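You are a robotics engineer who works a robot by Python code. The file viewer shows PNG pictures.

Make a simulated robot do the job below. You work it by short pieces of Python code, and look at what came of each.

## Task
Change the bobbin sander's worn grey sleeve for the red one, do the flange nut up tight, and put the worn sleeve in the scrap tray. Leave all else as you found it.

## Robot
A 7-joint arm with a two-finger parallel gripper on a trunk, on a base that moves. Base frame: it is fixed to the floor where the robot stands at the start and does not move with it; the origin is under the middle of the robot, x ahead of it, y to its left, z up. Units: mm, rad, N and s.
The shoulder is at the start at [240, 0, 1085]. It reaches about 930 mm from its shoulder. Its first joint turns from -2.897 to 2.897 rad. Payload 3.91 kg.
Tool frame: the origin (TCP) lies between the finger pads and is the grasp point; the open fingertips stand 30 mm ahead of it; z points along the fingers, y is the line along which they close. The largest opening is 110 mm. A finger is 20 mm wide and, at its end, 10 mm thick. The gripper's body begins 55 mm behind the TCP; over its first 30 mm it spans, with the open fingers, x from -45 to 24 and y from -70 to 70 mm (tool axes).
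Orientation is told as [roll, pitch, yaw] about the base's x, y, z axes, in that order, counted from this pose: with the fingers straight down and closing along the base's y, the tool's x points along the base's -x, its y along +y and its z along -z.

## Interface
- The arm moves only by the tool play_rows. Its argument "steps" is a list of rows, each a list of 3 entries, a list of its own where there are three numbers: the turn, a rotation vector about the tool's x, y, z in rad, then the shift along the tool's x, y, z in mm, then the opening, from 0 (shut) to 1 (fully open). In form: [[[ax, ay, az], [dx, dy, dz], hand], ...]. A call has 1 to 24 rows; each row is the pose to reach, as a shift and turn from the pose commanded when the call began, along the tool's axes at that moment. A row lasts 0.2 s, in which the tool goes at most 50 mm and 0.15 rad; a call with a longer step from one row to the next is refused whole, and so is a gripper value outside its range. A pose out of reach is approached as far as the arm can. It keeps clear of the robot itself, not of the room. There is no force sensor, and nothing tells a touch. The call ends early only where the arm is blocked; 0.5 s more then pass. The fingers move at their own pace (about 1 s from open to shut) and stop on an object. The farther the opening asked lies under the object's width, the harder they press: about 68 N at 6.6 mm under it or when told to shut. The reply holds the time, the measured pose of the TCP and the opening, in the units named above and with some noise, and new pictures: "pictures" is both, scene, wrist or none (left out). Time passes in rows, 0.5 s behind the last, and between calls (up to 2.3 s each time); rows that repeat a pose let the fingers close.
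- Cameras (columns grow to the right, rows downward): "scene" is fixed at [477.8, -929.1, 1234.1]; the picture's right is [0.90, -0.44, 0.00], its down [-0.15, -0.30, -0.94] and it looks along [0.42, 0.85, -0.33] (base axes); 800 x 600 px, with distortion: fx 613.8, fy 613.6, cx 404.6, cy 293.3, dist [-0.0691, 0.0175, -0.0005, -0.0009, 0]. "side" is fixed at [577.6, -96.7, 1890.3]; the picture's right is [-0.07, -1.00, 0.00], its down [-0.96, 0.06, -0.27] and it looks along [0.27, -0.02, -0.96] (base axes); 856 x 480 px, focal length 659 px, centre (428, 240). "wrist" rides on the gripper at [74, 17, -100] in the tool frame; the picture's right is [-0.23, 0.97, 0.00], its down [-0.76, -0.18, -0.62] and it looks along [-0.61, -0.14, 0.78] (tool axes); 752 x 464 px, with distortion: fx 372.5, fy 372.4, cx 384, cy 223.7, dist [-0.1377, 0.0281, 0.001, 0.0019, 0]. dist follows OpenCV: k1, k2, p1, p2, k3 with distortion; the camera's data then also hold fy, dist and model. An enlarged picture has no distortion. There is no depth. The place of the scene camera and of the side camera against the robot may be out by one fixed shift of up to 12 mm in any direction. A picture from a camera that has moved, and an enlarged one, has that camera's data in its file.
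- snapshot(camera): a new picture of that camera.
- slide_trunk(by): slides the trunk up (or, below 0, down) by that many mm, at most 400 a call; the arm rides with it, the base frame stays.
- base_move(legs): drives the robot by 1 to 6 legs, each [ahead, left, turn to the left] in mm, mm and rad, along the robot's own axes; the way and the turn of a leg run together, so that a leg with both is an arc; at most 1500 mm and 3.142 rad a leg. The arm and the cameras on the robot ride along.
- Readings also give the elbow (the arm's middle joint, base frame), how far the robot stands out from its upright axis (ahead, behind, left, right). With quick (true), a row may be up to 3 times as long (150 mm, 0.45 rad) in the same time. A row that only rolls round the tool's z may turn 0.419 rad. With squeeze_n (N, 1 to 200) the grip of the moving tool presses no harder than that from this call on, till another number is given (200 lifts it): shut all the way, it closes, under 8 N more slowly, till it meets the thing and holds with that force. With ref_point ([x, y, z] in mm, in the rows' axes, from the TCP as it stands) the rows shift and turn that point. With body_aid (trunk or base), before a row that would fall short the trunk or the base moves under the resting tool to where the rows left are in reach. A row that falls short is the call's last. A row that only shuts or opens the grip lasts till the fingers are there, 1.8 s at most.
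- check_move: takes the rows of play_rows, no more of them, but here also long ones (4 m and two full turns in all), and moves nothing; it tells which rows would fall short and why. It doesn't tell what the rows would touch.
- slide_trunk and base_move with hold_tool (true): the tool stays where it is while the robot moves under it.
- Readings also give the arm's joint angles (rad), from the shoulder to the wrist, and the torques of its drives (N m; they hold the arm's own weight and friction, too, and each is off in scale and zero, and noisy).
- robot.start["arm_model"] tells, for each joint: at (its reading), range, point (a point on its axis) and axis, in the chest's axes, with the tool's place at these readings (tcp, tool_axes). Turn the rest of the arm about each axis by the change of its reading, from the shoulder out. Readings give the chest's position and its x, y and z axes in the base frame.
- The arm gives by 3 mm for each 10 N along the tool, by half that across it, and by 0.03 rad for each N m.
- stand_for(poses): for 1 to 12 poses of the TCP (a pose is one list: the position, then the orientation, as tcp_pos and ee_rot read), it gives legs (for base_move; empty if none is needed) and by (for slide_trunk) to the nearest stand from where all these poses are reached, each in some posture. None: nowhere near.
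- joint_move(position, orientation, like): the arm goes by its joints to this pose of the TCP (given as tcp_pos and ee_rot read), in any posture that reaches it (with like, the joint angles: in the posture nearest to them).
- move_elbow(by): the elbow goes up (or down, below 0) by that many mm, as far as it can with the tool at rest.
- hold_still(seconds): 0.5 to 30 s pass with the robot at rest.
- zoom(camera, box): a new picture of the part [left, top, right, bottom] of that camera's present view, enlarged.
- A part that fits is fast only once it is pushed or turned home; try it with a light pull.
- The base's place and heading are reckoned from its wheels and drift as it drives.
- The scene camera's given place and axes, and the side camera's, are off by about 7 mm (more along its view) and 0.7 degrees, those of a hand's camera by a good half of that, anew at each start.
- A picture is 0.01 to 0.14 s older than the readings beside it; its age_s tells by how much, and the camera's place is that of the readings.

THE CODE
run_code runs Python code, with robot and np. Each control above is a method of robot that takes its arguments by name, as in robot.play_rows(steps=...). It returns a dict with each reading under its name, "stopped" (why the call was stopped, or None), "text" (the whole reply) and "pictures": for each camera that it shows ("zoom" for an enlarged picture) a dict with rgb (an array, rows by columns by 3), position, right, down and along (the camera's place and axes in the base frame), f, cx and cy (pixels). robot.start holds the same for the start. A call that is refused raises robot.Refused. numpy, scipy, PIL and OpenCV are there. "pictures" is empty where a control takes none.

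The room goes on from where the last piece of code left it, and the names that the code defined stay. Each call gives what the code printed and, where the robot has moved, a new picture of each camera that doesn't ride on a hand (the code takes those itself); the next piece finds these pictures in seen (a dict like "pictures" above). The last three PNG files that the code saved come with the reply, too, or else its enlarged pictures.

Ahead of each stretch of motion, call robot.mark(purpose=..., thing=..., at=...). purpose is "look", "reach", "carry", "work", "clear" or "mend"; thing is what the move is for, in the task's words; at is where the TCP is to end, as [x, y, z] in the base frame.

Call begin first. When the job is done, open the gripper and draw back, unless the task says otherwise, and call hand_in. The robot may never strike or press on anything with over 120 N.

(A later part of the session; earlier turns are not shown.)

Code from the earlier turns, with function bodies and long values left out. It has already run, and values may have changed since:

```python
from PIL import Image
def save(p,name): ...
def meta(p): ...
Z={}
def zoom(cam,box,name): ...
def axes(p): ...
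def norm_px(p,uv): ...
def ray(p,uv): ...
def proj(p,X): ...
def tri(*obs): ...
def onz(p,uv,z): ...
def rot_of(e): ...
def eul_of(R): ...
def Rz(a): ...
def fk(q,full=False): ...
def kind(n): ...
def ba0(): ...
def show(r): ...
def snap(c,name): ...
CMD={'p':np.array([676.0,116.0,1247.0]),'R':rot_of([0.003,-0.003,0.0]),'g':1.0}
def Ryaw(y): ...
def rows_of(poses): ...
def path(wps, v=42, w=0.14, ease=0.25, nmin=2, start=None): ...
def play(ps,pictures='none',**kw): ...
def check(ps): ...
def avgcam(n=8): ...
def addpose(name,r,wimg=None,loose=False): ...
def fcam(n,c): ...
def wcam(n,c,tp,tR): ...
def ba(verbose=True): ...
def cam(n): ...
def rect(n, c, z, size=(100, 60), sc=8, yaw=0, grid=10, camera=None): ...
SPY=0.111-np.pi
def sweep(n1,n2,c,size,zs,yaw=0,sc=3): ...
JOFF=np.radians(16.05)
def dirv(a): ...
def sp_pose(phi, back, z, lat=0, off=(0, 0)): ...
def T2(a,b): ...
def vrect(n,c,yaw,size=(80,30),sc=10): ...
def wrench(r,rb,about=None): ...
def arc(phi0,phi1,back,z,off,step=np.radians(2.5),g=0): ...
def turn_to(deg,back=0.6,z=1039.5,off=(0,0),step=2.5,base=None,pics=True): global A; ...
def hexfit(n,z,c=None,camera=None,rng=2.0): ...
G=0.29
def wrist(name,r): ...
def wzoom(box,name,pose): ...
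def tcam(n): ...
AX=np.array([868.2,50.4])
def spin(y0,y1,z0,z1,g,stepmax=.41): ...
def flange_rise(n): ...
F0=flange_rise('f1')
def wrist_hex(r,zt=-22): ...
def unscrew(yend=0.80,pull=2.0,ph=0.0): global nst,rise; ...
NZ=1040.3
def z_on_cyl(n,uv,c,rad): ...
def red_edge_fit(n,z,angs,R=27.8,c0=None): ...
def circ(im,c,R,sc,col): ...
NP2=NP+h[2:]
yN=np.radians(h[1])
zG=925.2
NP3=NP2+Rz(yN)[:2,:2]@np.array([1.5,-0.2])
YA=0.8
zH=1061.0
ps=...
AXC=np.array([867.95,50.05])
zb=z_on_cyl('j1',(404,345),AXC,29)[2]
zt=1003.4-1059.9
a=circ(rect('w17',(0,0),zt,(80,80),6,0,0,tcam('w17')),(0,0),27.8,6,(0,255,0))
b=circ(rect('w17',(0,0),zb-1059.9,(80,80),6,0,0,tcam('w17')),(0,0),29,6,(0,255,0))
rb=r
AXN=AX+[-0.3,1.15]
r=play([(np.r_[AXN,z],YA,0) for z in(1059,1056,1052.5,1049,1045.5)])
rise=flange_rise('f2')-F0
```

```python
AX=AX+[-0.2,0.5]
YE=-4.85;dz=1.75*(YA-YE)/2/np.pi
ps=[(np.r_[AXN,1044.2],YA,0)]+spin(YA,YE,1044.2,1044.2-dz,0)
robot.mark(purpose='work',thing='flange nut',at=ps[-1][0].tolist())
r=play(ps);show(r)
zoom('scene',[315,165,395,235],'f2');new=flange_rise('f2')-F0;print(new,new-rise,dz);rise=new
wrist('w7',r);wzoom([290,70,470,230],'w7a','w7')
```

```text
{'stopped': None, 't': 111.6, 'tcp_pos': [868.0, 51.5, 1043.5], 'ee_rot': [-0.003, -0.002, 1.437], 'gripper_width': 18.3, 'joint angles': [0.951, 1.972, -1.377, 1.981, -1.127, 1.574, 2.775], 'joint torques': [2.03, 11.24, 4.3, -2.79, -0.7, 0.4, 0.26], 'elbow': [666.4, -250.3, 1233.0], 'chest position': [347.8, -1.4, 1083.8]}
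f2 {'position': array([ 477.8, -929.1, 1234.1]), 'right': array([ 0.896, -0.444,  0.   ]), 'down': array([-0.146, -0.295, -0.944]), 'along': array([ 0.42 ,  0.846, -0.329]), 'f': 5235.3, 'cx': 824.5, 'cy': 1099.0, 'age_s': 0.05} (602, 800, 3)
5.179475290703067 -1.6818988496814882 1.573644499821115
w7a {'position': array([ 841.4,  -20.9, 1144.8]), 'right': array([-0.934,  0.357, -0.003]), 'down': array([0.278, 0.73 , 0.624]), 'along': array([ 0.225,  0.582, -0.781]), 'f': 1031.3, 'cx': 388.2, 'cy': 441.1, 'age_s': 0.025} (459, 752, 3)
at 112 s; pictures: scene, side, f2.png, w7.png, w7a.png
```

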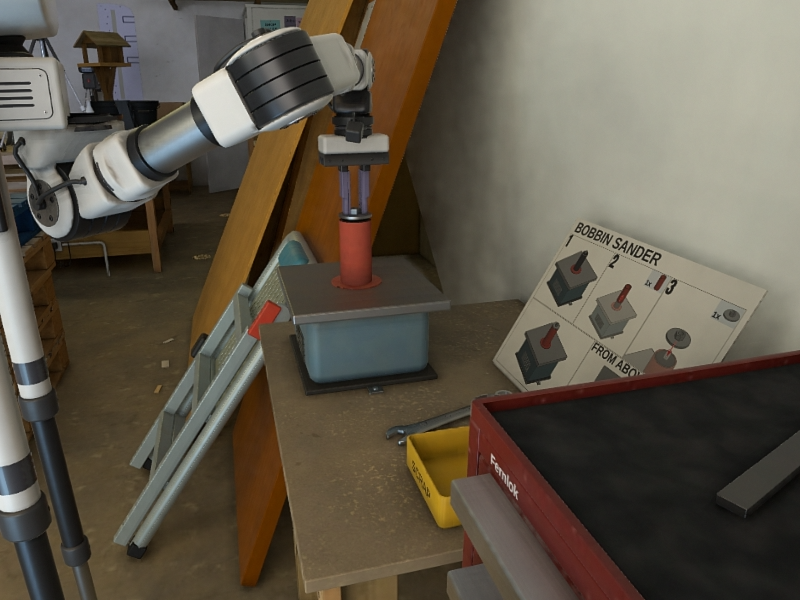

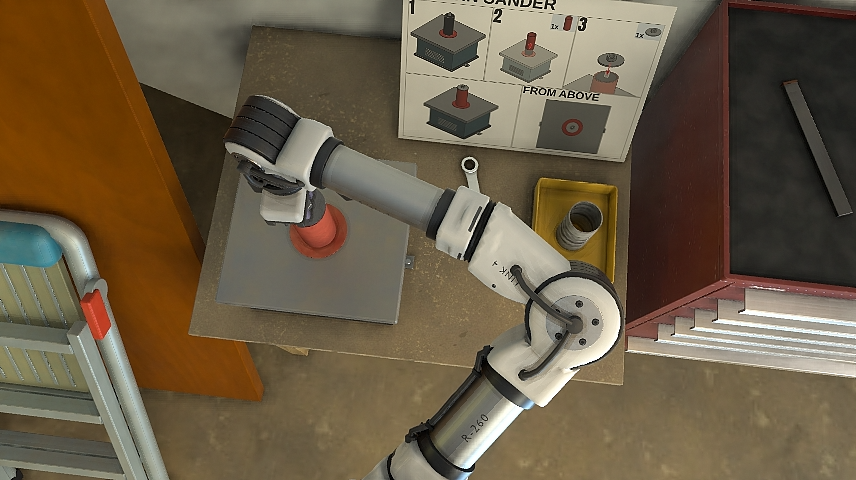

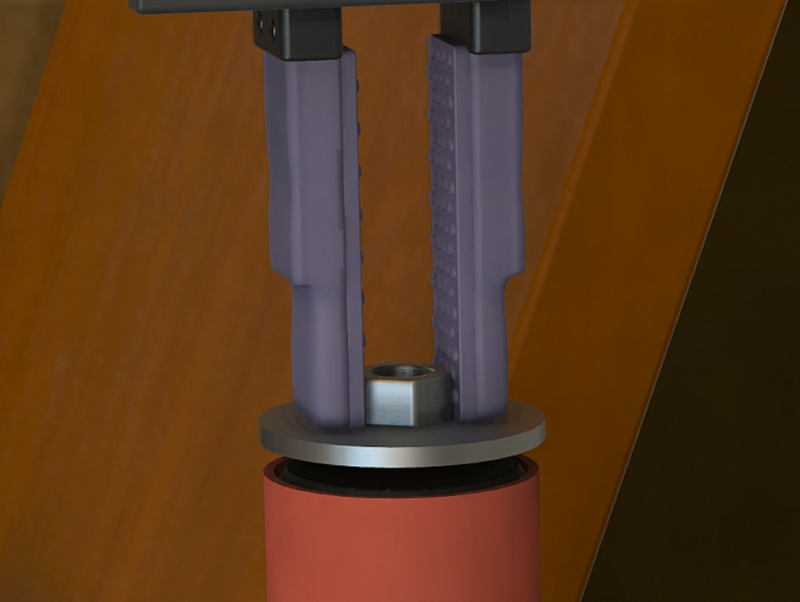

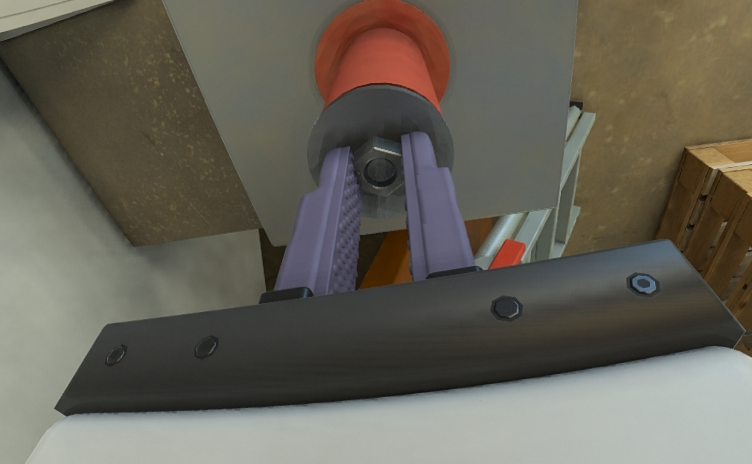

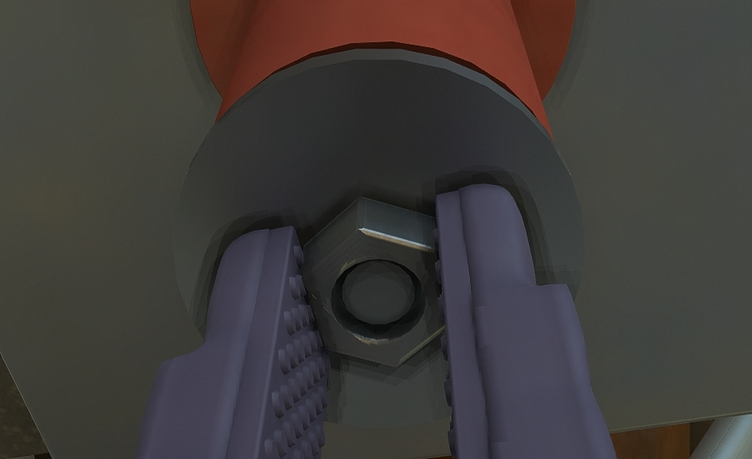

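```python
def screw(ang=np.radians(300),ph=0.0):
    global rise
    z=NZ+rise-0.3;y1=CMD['yaw'];y0=y1+ph
    while y0+np.pi/3<0.85: y0+=np.pi/3
    dz=1.75*ang/2/np.pi
    robot.mark(purpose='work',thing='flange nut',at=[AX[0],AX[1],z-dz])
    r=play([(CMD['p'].copy(),y1,G)])
    ps=spin(y1,y0,z+.3,z,G);r=play(ps)
    r=play([(np.r_[AX,z],y0,0)])
    print('regrip',r['gripper_width'],r['t'],r['joint angles'],r['tcp_pos'],r['joint torques'])
    r=play(spin(y0,y0-ang,z,z-dz,0));show(r)
    Z['f2']=robot.zoom(camera='scene',box=[315,165,395,235])['pictures']['zoom'];save(Z['f2'],'f2.png')
    new=flange_rise('f2')-F0;print('rise',new,'step',new-rise,'expected',-dz);ok=abs(new-rise+dz)<.35;rise=new
    return r,ok
for i in range(3):
    r,ok=screw()
    if not ok or r['stopped'] or r['gripper_width']>19: break
wrist('w7',r);wzoom([290,70,470,230],'w7a','w7');print(CMD['yaw'])
```

```text
Traceback (most recent call last):
  File "code51", line 16, in <module>
    r,ok=screw()
         ~~~~~^^
  File "code51", line 8, in screw
    ps=spin(y1,y0,z+.3,z,G);r=play(ps)
                              ~~~~^^^^
  File "code10", line 32, in play
    r=robot.play_rows(steps=rows_of([(p,Ryaw(y),g) for p,y,g in ch]),pictures=pictures,**kw)
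Refused: row 1 steps farther than a row can; nothing moved
at 112 s; pictures: scene, side
```

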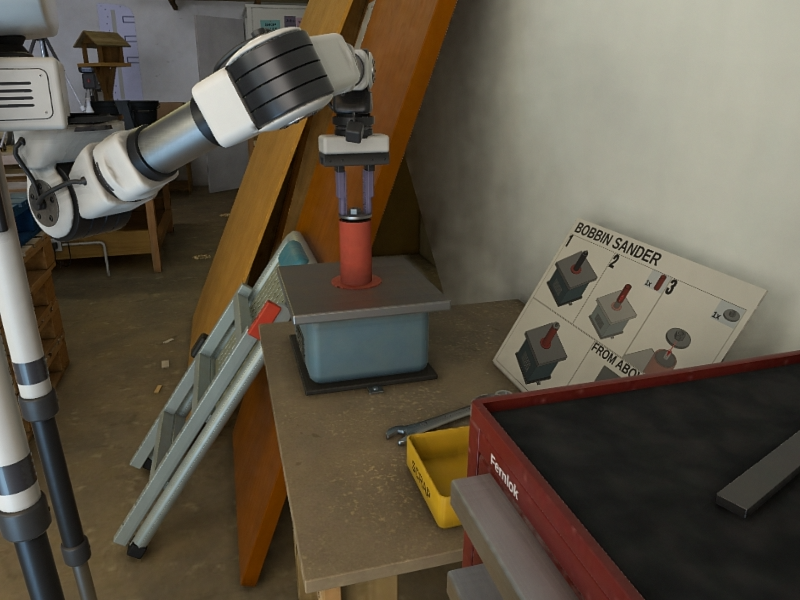

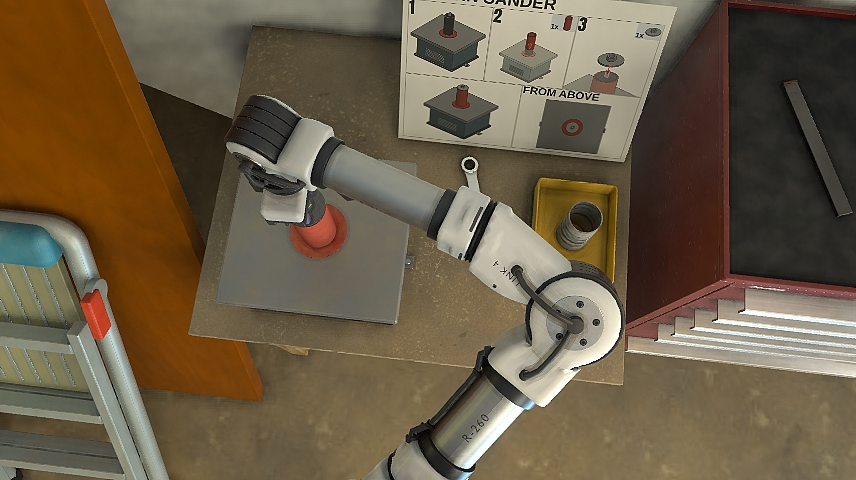

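```python
def screw(ang=np.radians(300),ph=0.0):
    global rise
    z=NZ+rise-0.3;y1=CMD['yaw'];y0=y1+ph
    while y0+np.pi/3<0.85: y0+=np.pi/3
    dz=1.75*ang/2/np.pi
    robot.mark(purpose='work',thing='flange nut',at=[AX[0],AX[1],z-dz])
    if CMD['g']<.1: r=play([(CMD['p'].copy(),y1,G)])
    r=play([(np.r_[AX,z+.3],y1+.13,G)]+spin(y1+.13,y0,z+.3,z,G))
    r=play([(np.r_[AX,z],y0,0)])
    print('regrip',r['gripper_width'],r['t'],r['joint angles'],r['tcp_pos'],r['joint torques'])
    r=play(spin(y0,y0-ang,z,z-dz,0));show(r)
    Z['f2']=robot.zoom(camera='scene',box=[315,165,395,235])['pictures']['zoom'];save(Z['f2'],'f2.png')
    new=flange_rise('f2')-F0;print('rise',new,'step',new-rise,'expected',-dz);ok=abs(new-rise+dz)<.35;rise=new
    return r,ok
for i in range(3):
    r,ok=screw()
    if not ok or r['stopped'] or r['gripper_width']>19: break
wrist('w7',r);wzoom([290,70,470,230],'w7a','w7');print(CMD['yaw'])
```

```text
regrip 18.3 116.3 [0.904, 1.784, -1.262, 1.979, -1.246, 1.756, -2.389] [868.5, 50.7, 1045.1] [0.84, 13.05, 6.84, -2.58, -0.37, 0.11, 0.23]
{'stopped': None, 't': 119.4, 'tcp_pos': [868.5, 50.0, 1043.1], 'ee_rot': [0.005, -0.001, 1.433], 'gripper_width': 18.3, 'joint angles': [0.951, 1.979, -1.386, 1.979, -1.121, 1.567, 2.773], 'joint torques': [1.0, 12.18, 6.44, -3.66, -0.79, -0.18, 0.28], 'elbow': [668.4, -250.1, 1234.0], 'chest position': [348.0, -1.7, 1084.4]}
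rise 3.7576295136948374 step -1.4218457770082296 expected -1.4583333333333335
regrip 18.0 124.1 [0.908, 1.784, -1.274, 1.986, -1.251, 1.744, -2.388] [866.7, 51.5, 1043.3] [1.39, 12.82, 6.99, -2.24, -0.45, 0.11, 0.24]
{'stopped': None, 't': 127.6, 'tcp_pos': [868.2, 51.9, 1041.1], 'ee_rot': [0.001, -0.001, 1.435], 'gripper_width': 18.0, 'joint angles': [0.956, 1.997, -1.398, 1.983, -1.11, 1.55, 2.761], 'joint torques': [0.48, 11.91, 7.68, -3.35, -0.1, -0.14, 0.19], 'elbow': [664.2, -247.5, 1238.6], 'chest position': [348.2, -1.5, 1084.1]}
rise 2.3060246534200814 step -1.451604860274756 expected -1.4583333333333335
regrip 18.2 133.0 [0.909, 1.796, -1.286, 1.988, -1.244, 1.728, -2.395] [868.3, 51.9, 1041.4] [0.43, 12.47, 7.1, -2.1, 0.02, -0.1, 0.23]
{'stopped': None, 't': 136.1, 'tcp_pos': [867.4, 50.5, 1039.5], 'ee_rot': [0.002, -0.003, 1.433], 'gripper_width': 18.2, 'joint angles': [0.944, 1.934, -1.368, 1.986, -1.157, 1.6, 2.793], 'joint torques': [1.2, 11.95, 6.6, -3.67, -0.7, -0.2, 0.28], 'elbow': [673.6, -251.1, 1220.5], 'chest position': [347.6, -1.4, 1085.6]}
rise 0.8537862627539425 step -1.452238390666139 expected -1.4583333333333335
w7a {'position': array([ 840.7,  -20.7, 1141.2]), 'right': array([-0.933,  0.359,  0.002]), 'down': array([0.282, 0.729, 0.624]), 'along': array([ 0.223,  0.583, -0.782]), 'f': 1031.3, 'cx': 388.2, 'cy': 441.1, 'age_s': 0.055} (459, 752, 3)
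-4.850000000000002
at 136 s; pictures: scene, side, f2.png, w7.png, w7a.png
```

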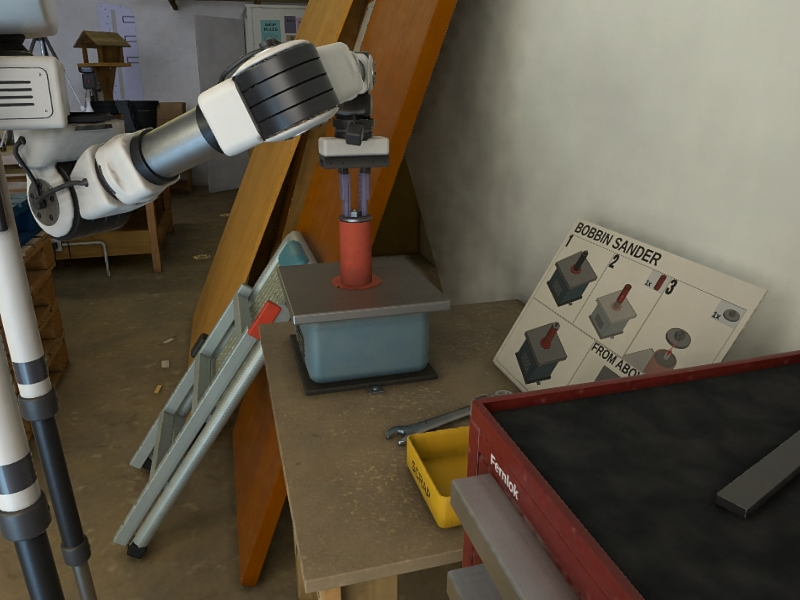

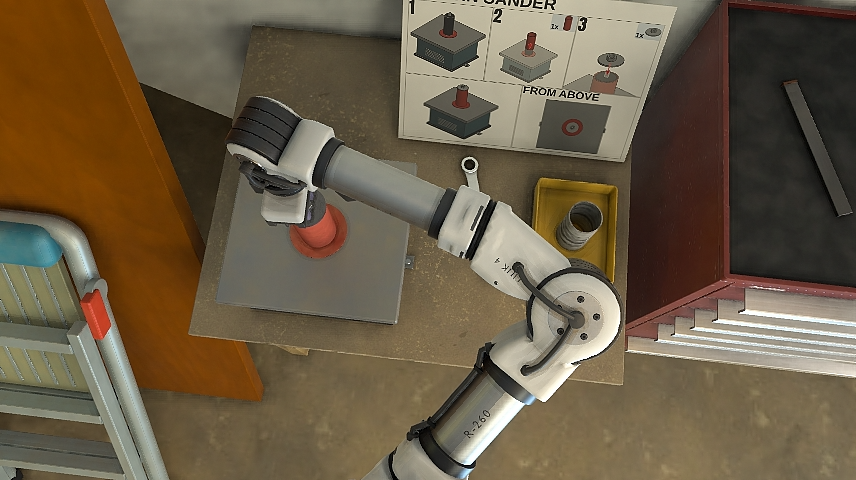

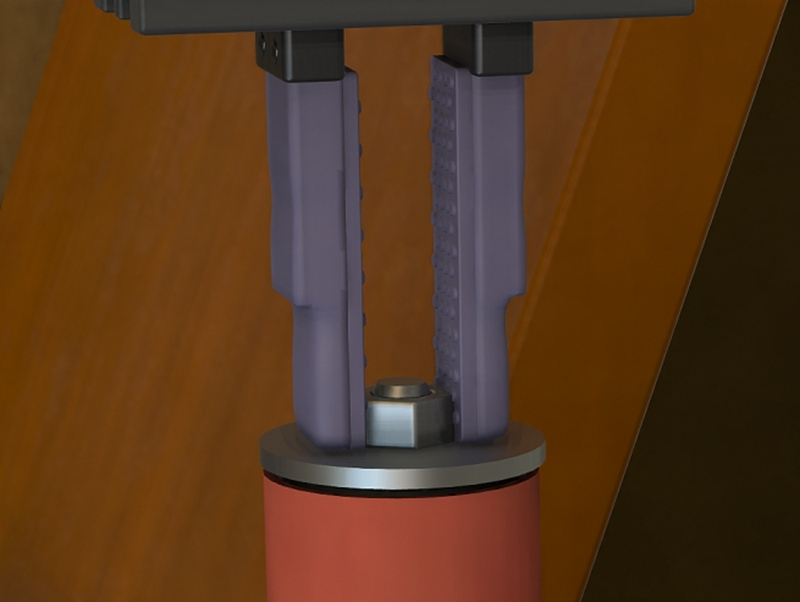

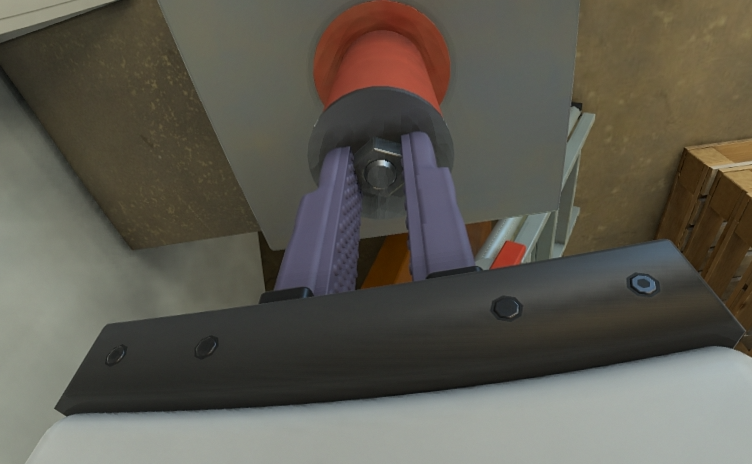

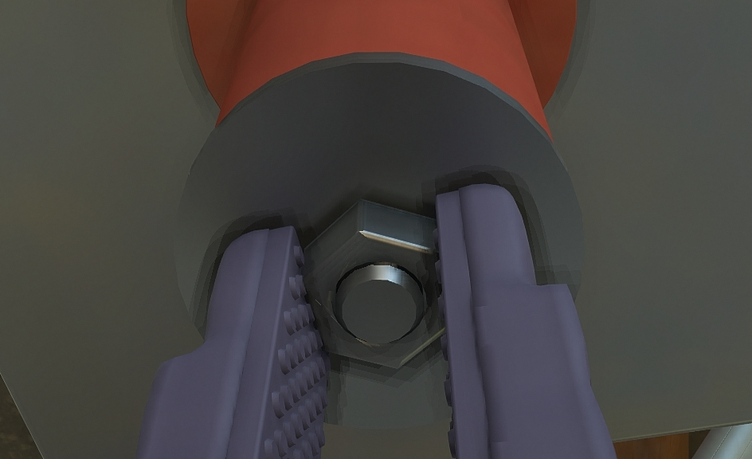

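```python
r,ok=screw(np.radians(180))
Y00=CMD['yaw']+np.radians(180);ZT=CMD['p'][2];t70=r['joint torques'][6]
CURVE=[]
def tight(deg):
    y=Y00-np.radians(deg);z=ZT-1.75*(deg-180)/360
    robot.mark(purpose='work',thing='flange nut',at=[AX[0],AX[1],z])
    r=play(spin(CMD['yaw'],y,CMD['p'][2],z,0,.13))
    h=wrist_hex(r);ph=(h[1]+30)%60-30
    act=np.degrees((Y00-r['ee_rot'][2])%(2*np.pi))
    print(deg,'hand',round(act,1),'hex in hand',ph,'nut',round(act-ph,1),'t7',r['joint torques'][6],'w',r['gripper_width'],r['stopped']);CURVE.append((deg,act-ph,r['joint torques'][6]))
    return r
r=tight(200)
if abs(r['joint torques'][6]-.2)<1.0: r=tight(214)
zoom('scene',[315,165,395,235],'f2');print(flange_rise('f2')-F0);save(Z['wh'],'wh.png')
```

```text
regrip 18.1 140.8 [0.909, 1.792, -1.279, 1.986, -1.244, 1.737, -2.391] [868.3, 50.7, 1037.6] [0.74, 12.42, 7.12, -2.14, -0.03, -0.06, 0.21]
{'stopped': None, 't': 142.8, 'tcp_pos': [868.2, 51.0, 1039.2], 'ee_rot': [0.003, -0.002, -2.753], 'gripper_width': 18.1, 'joint angles': [0.941, 1.927, -1.367, 1.986, -1.164, 1.606, 0.702], 'joint torques': [1.34, 12.3, 6.81, -3.65, -0.75, -0.18, 0.32], 'elbow': [673.2, -252.0, 1215.1], 'chest position': [347.1, -1.0, 1084.9]}
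rise 5.4642298664475675e-05 step -0.8537316204552781 expected -0.875
200 hand 199.3 hex in hand 3.0 nut 196.3 t7 0.65 w 18.1 None
214 hand 212.1 hex in hand 4.0 nut 208.1 t7 1.12 w 18.6 None
f2 {'position': array([ 477.8, -929.1, 1234.1]), 'right': array([ 0.896, -0.444,  0.   ]), 'down': array([-0.146, -0.295, -0.944]), 'along': array([ 0.42 ,  0.846, -0.329]), 'f': 5235.3, 'cx': 824.5, 'cy': 1099.0, 'age_s': 0.046} (602, 800, 3)
-0.17129520182152191
at 144 s; pictures: scene, side, f2.png, wh.png
```

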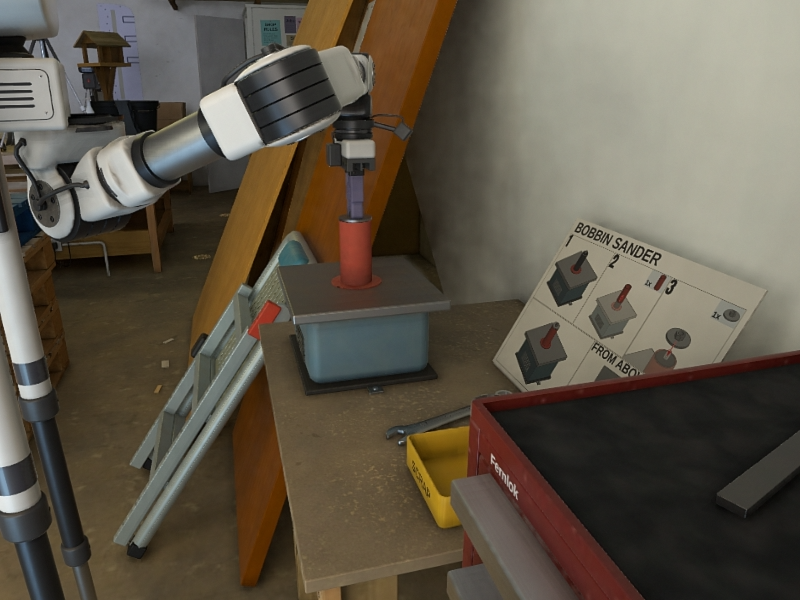

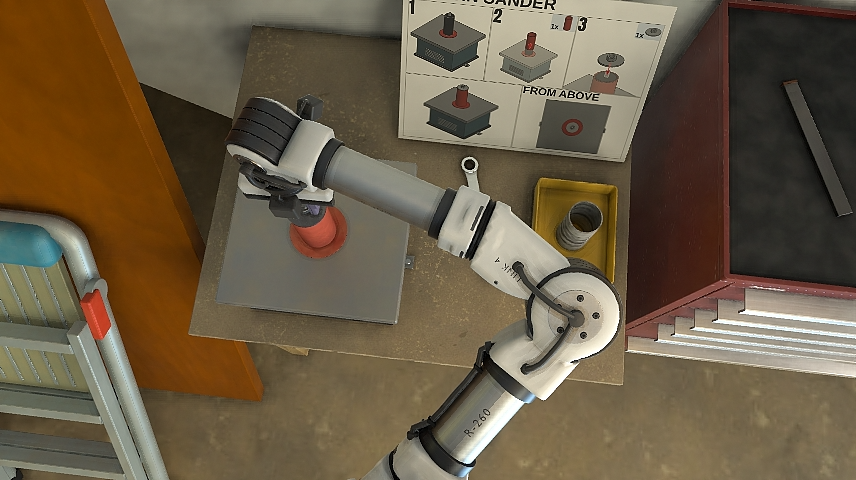

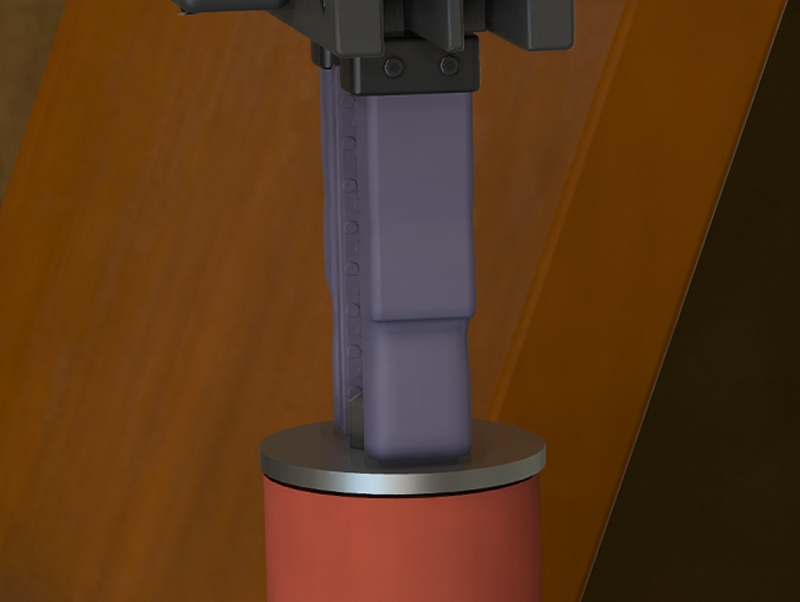

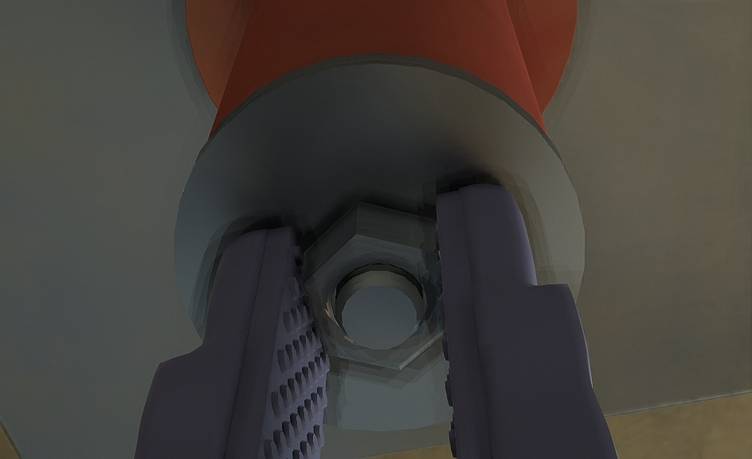

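```python
r=tight(225);show(r);save(Z['wh'],'wh.png')
```

```text
225 hand 223.3 hex in hand 12.0 nut 211.3 t7 0.89 w 20.0 None
{'stopped': None, 't': 145.1, 'tcp_pos': [867.9, 51.0, 1039.1], 'ee_rot': [0.001, -0.003, 2.771], 'gripper_width': 20.0, 'joint angles': [0.939, 1.916, -1.361, 1.988, -1.169, 1.614, 1.461], 'joint torques': [1.59, 12.07, 6.39, -4.03, -0.82, -0.23, 0.89], 'elbow': [674.5, -253.2, 1216.7], 'chest position': [349.2, -1.5, 1085.4]}
at 145 s; pictures: scene, side, wh.png
```

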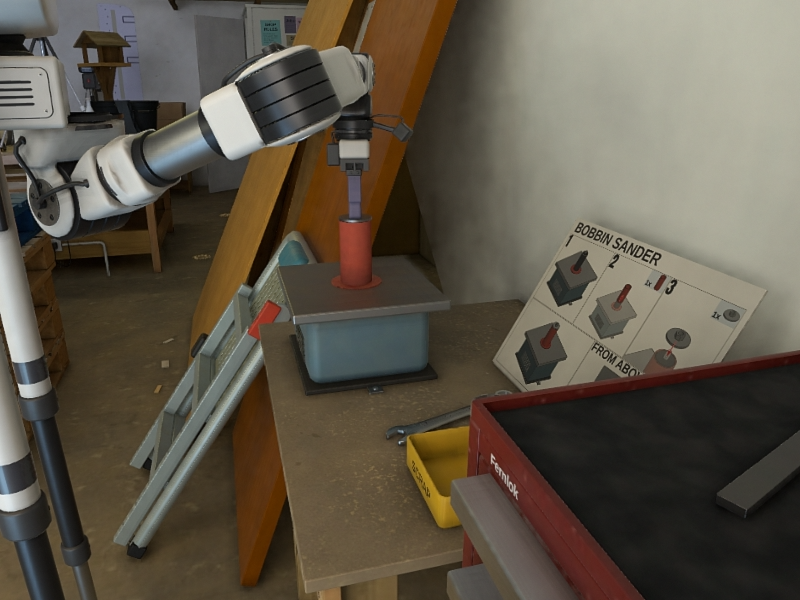

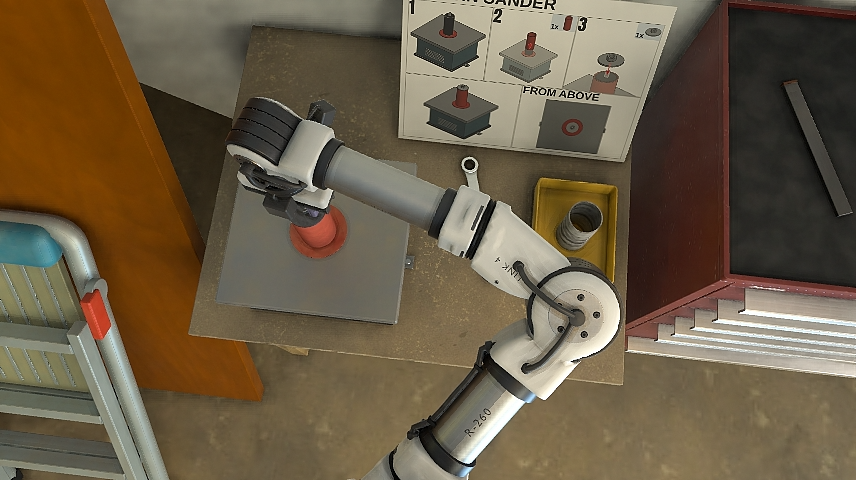

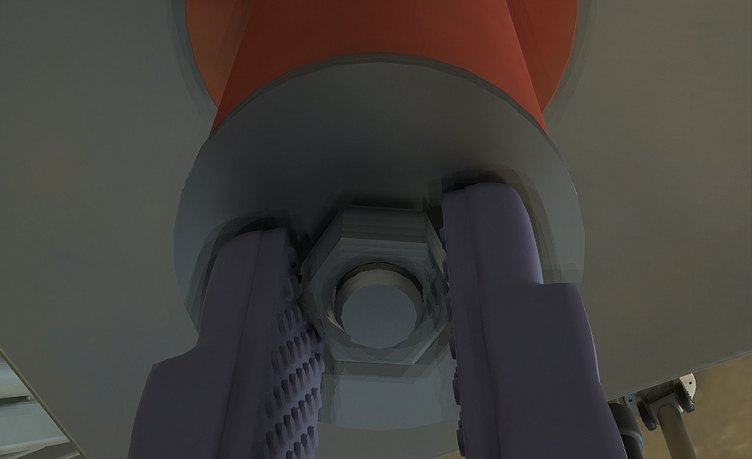

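```python
Z['d3']=robot.zoom(camera='side',box=[425,140,545,295])['pictures']['zoom']
robot.mark(purpose='clear',thing='flange nut',at=[AX[0],AX[1],1039])
r=play([(CMD['p'].copy(),CMD['yaw'],.33)])
SPG2=np.array([944.3,-215.0,771.2]);y=CMD['yaw']
ps=path([(np.r_[AX,1066],y,.33),([880,-5,1082],y+.1,.33),([925,-160,1010],-3.15,.33),([944.3,-215,860],SPY,.33),([944.3,-215,790],SPY,.33)],v=42)+[(SPG2+[0,0,6],SPY,.33),(SPG2,SPY,.33)]
for p in ps:print(p[0])
check(ps)
robot.mark(purpose='reach',thing='spanner',at=SPG2.tolist())
r=play(ps);show(r);wrist('w18',r);wzoom([280,70,500,260],'w18a','w18');zoom('scene',[420,350,520,430],'c3')
Z['e1']=robot.zoom(camera='side',box=[250,150,393,230])['pictures']['zoom'];h=hexfit('e1',1016.8,AXC);print(h)
Image.fromarray(np.hstack([rect('a1',AXC,1017,(40,40),12),rect('e1',AXC,1017,(40,40),12)])).save('r1.png')
```

```text
[ 868.      50.9   1054.163]
[ 871.082   35.859 1075.729]
[ 879.706   -3.777 1081.99 ]
[ 889.896  -43.181 1076.727]
[ 900.515  -80.709 1063.739]
[ 911.066 -115.993 1045.454]
[ 921.142 -148.168 1021.958]
[ 929.632 -173.704  991.031]
[ 936.167 -192.419  955.018]
[ 941.088 -206.174  916.585]
[ 943.981 -214.13   876.377]
[ 944.3   -215.     835.263]
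[ 944.3   -215.     804.402]
[ 944.3 -215.   790. ]
[ 944.3 -215.   777.2]
[ 944.3 -215.   771.2]
every row is in reach
{'stopped': None, 't': 149.5, 'tcp_pos': [944.6, -214.9, 769.3], 'ee_rot': [0.0, 0.004, -3.027], 'gripper_width': 35.8, 'joint angles': [1.218, 1.41, -1.71, 1.597, -1.737, 1.433, 0.286], 'joint torques': [0.34, 15.1, 7.3, 0.15, -0.14, -0.23, 0.18], 'elbow': [602.3, -322.3, 1027.8], 'chest position': [347.9, -1.8, 1091.4]}
w18a {'position': array([1020.4, -226.1,  871.8]), 'right': array([-0.115, -0.993, -0.003]), 'down': array([-0.778,  0.089,  0.621]), 'along': array([-0.617,  0.074, -0.783]), 'f': 869.7, 'cx': 361.8, 'cy': 372.9, 'age_s': 0.037} (459, 752, 3)
c3 {'position': array([ 477.8, -929.1, 1234.1]), 'right': array([ 0.896, -0.444,  0.   ]), 'down': array([-0.146, -0.295, -0.944]), 'along': array([ 0.42 ,  0.846, -0.329]), 'f': 4567.7, 'cx': -89.8, 'cy': -422.7, 'age_s': 0.028} (602, 800, 3)
[51.78 52.    0.2   0.2 ]
at 150 s; pictures: scene, side, w18a.png, c3.png, r1.png
```

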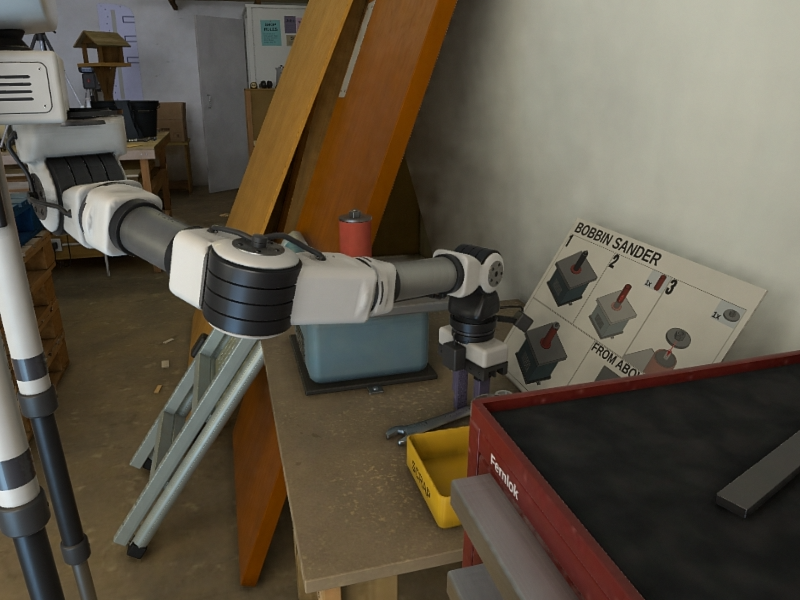

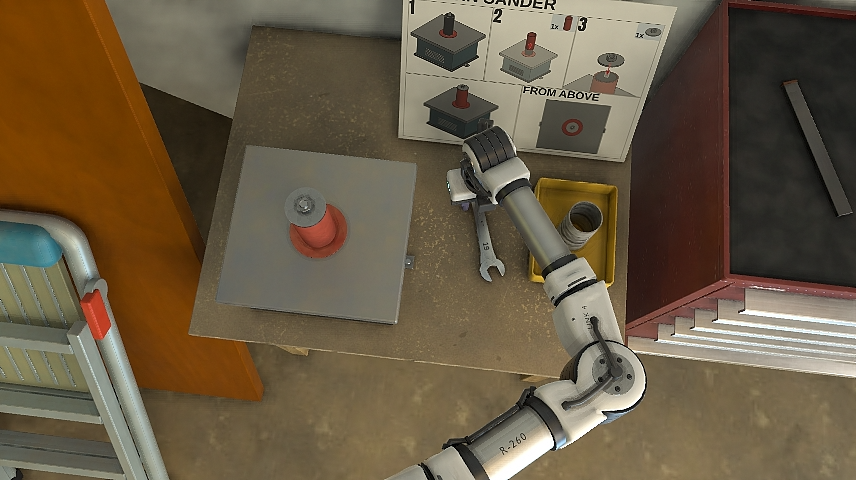

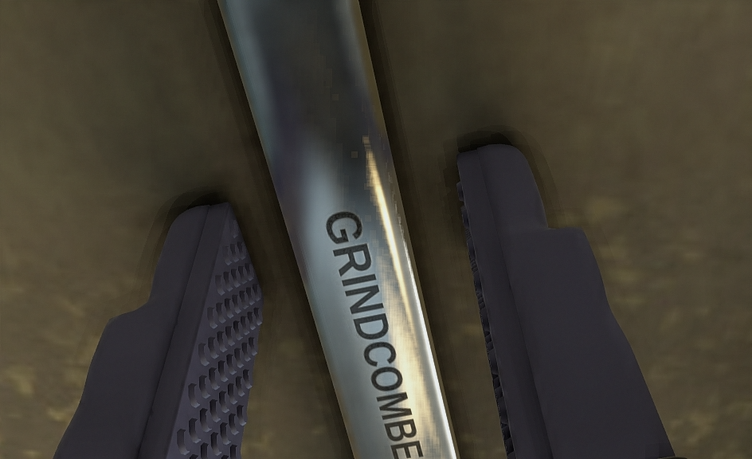

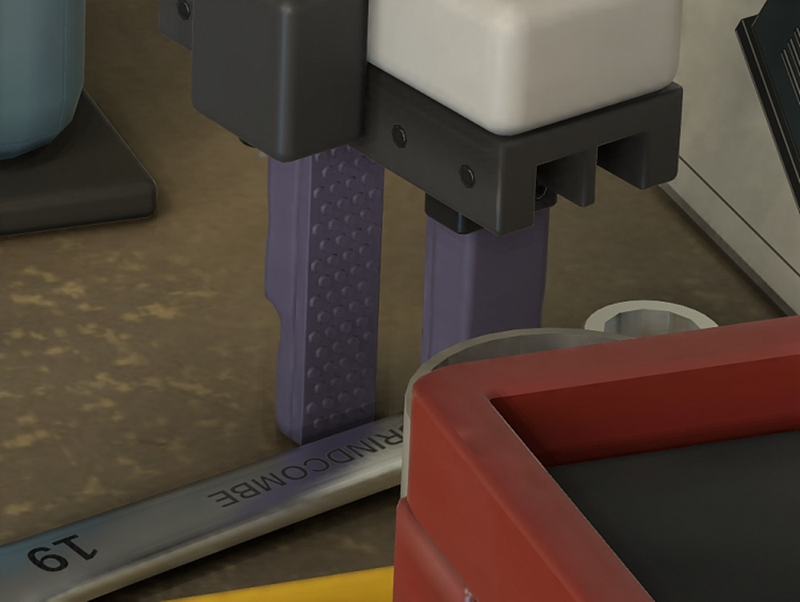

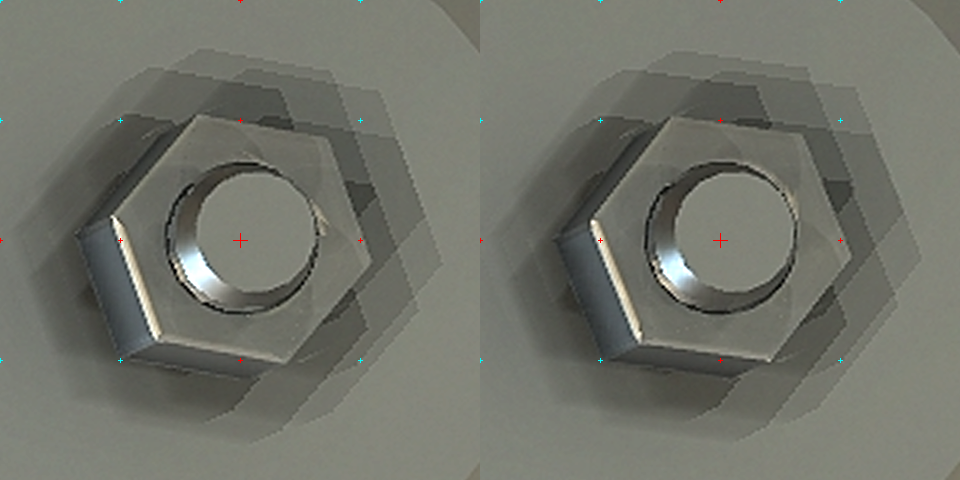

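```python
robot.mark(purpose='reach',thing='spanner',at=SPG2.tolist())
r=play([(SPG2,SPY,0)]);show(r)
assert 17<r['gripper_width']<20
NUT=AXC.copy();SEAT=np.array([-131.0,-3.7]);PHI=np.radians(-8.2)
p,y=sp_pose(PHI,31,1042);print(p,y)
ps=path([([944.3,-215,830],SPY,0),([985,-170,1010],-3.2,0),([1017,-62,1062],-3.48,0),(p,y,0)],v=40)
check(ps)
robot.mark(purpose='carry',thing='spanner',at=p.tolist())
r=play(ps);show(r)
zoom('side',[250,150,393,230],'e1');zoom('scene',[340,195,400,230],'e3')
c=NUT+20*dirv(PHI)
Image.fromarray(np.vstack([rect('e1',c,1017.0,(80,36),12,PHI),rect('e1',c,1019,(80,36),12,PHI)])).save('r1.png')
```

```text
{'stopped': None, 't': 150.3, 'tcp_pos': [944.6, -215.0, 769.3], 'ee_rot': [0.0, 0.004, -3.027], 'gripper_width': 18.4, 'joint angles': [1.218, 1.41, -1.71, 1.597, -1.737, 1.433, 0.286], 'joint torques': [0.44, 15.46, 7.54, 0.51, 0.08, -0.11, 0.21], 'elbow': [602.3, -322.3, 1027.8], 'chest position': [347.9, -1.9, 1091.4]}
[1019.594   -4.802 1042.   ] -3.564834997198418
every row is in reach
{'stopped': None, 't': 153.5, 'tcp_pos': [1021.2, -4.2, 1041.4], 'ee_rot': [0.003, 0.001, 2.719], 'gripper_width': 18.4, 'joint angles': [0.733, 1.815, -1.445, 1.412, -1.349, 1.733, 1.133], 'joint torques': [1.0, 16.84, 7.91, -1.74, 0.13, -0.07, 0.18], 'elbow': [729.6, -208.2, 1186.1], 'chest position': [348.8, -0.7, 1090.0]}
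e1 {'position': array([ 577.5,  -96.7, 1890.3]), 'right': array([-0.067, -0.998,  0.   ]), 'down': array([-0.961,  0.064, -0.271]), 'along': array([ 0.27 , -0.018, -0.963]), 'f': 3947.1, 'cx': 1065.5, 'cy': 539.3, 'age_s': 0.032} (480, 856, 3)
e3 {'position': array([ 477.8, -929.1, 1234.1]), 'right': array([ 0.896, -0.444,  0.   ]), 'down': array([-0.146, -0.295, -0.944]), 'along': array([ 0.42 ,  0.846, -0.329]), 'f': 8165.2, 'cx': 860.5, 'cy': 1377.8, 'age_s': 0.028} (602, 800, 3)
at 154 s; pictures: scene, side, e1.png, e3.png, r1.png
```

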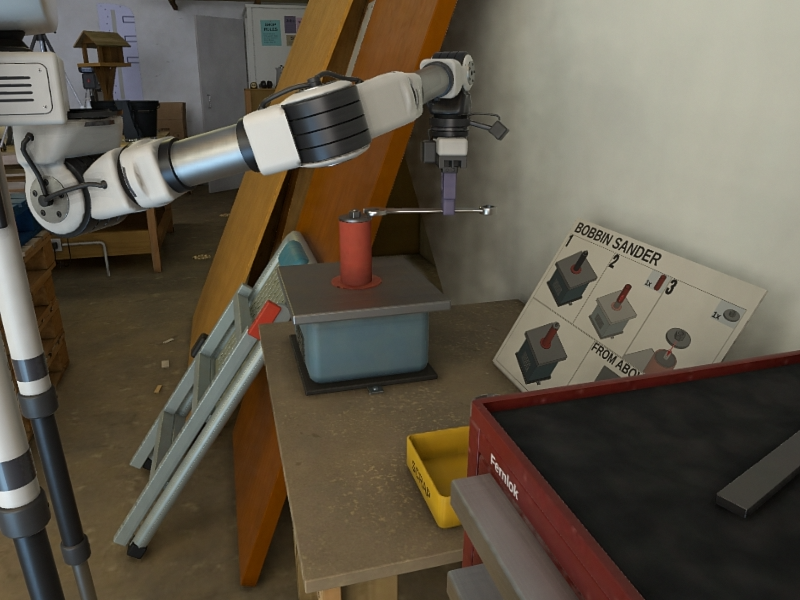

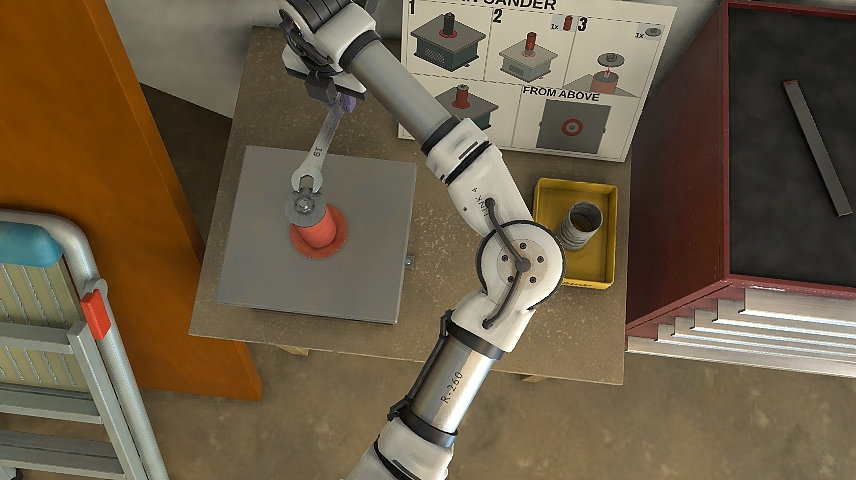

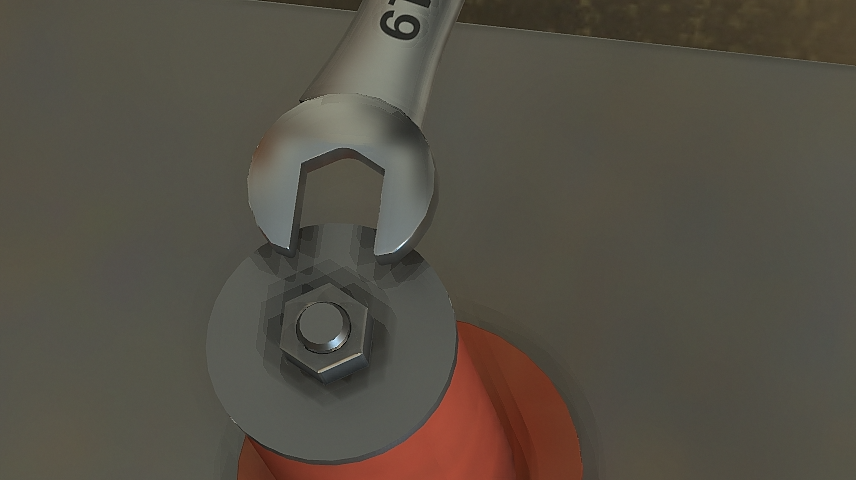

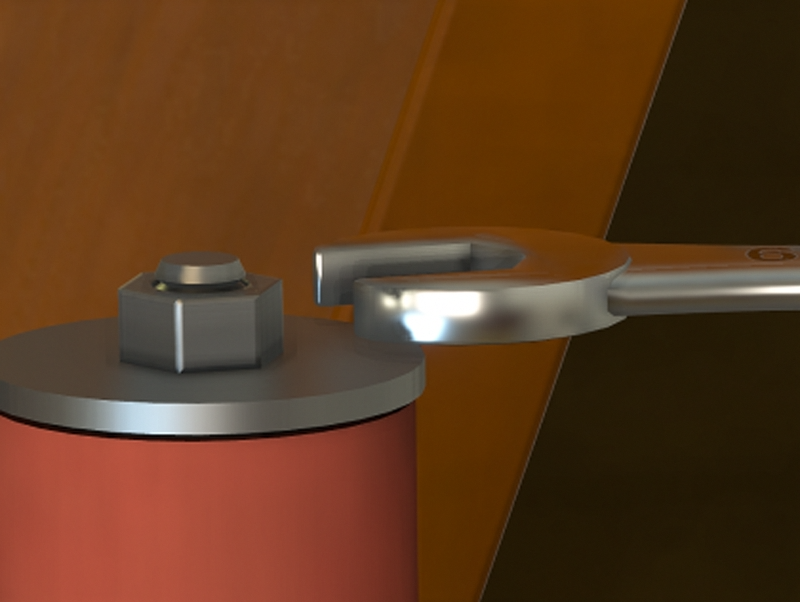

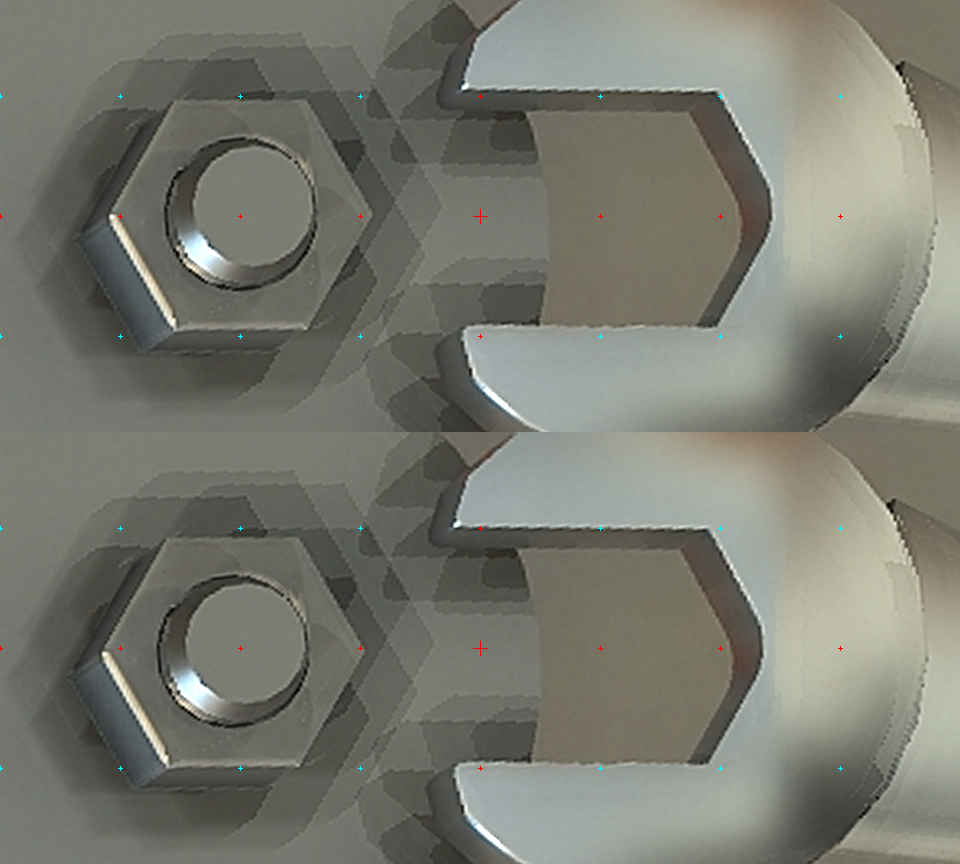

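```python
SEAT=SEAT+Rz(JOFF)[:2,:2]@np.array([1.6,0])   # jaw seat as measured
p1,y=sp_pose(PHI,26,1039.6,-0.2);p2,y=sp_pose(PHI,16.5,1039.4,-0.2)
print(CMD['p'],p1,p2)
robot.mark(purpose='carry',thing='spanner',at=p2.tolist())
r=play(path([(p1,y,0),(p2,y,0)],v=6));show(r)
zoom('side',[250,150,393,230],'e1');zoom('scene',[340,195,400,230],'e3')
Image.fromarray(rect('e1',NUT+20*dirv(PHI),1016.6,(80,36),12,PHI)).save('r1.png')
```

```text
[1019.594   -4.802 1042.   ] [1013.033   -4.059 1039.6  ] [1003.63    -2.704 1039.4  ]
{'stopped': None, 't': 155.0, 'tcp_pos': [1004.8, -2.4, 1037.7], 'ee_rot': [0.003, 0.001, 2.719], 'gripper_width': 18.4, 'joint angles': [0.771, 1.813, -1.436, 1.491, -1.339, 1.723, 1.175], 'joint torques': [0.4, 16.55, 7.86, -1.98, -0.07, 0.04, 0.17], 'elbow': [721.4, -221.2, 1182.5], 'chest position': [348.8, -0.7, 1090.0]}
e1 {'position': array([ 577.5,  -96.7, 1890.3]), 'right': array([-0.067, -0.998,  0.   ]), 'down': array([-0.961,  0.064, -0.271]), 'along': array([ 0.27 , -0.018, -0.963]), 'f': 3947.1, 'cx': 1065.5, 'cy': 539.3, 'age_s': 0.031} (480, 856, 3)
e3 {'position': array([ 477.8, -929.1, 1234.1]), 'right': array([ 0.896, -0.444,  0.   ]), 'down': array([-0.146, -0.295, -0.944]), 'along': array([ 0.42 ,  0.846, -0.329]), 'f': 8165.2, 'cx': 860.5, 'cy': 1377.8, 'age_s': 0.028} (602, 800, 3)
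at 155 s; pictures: scene, side, e1.png, e3.png, r1.png
```

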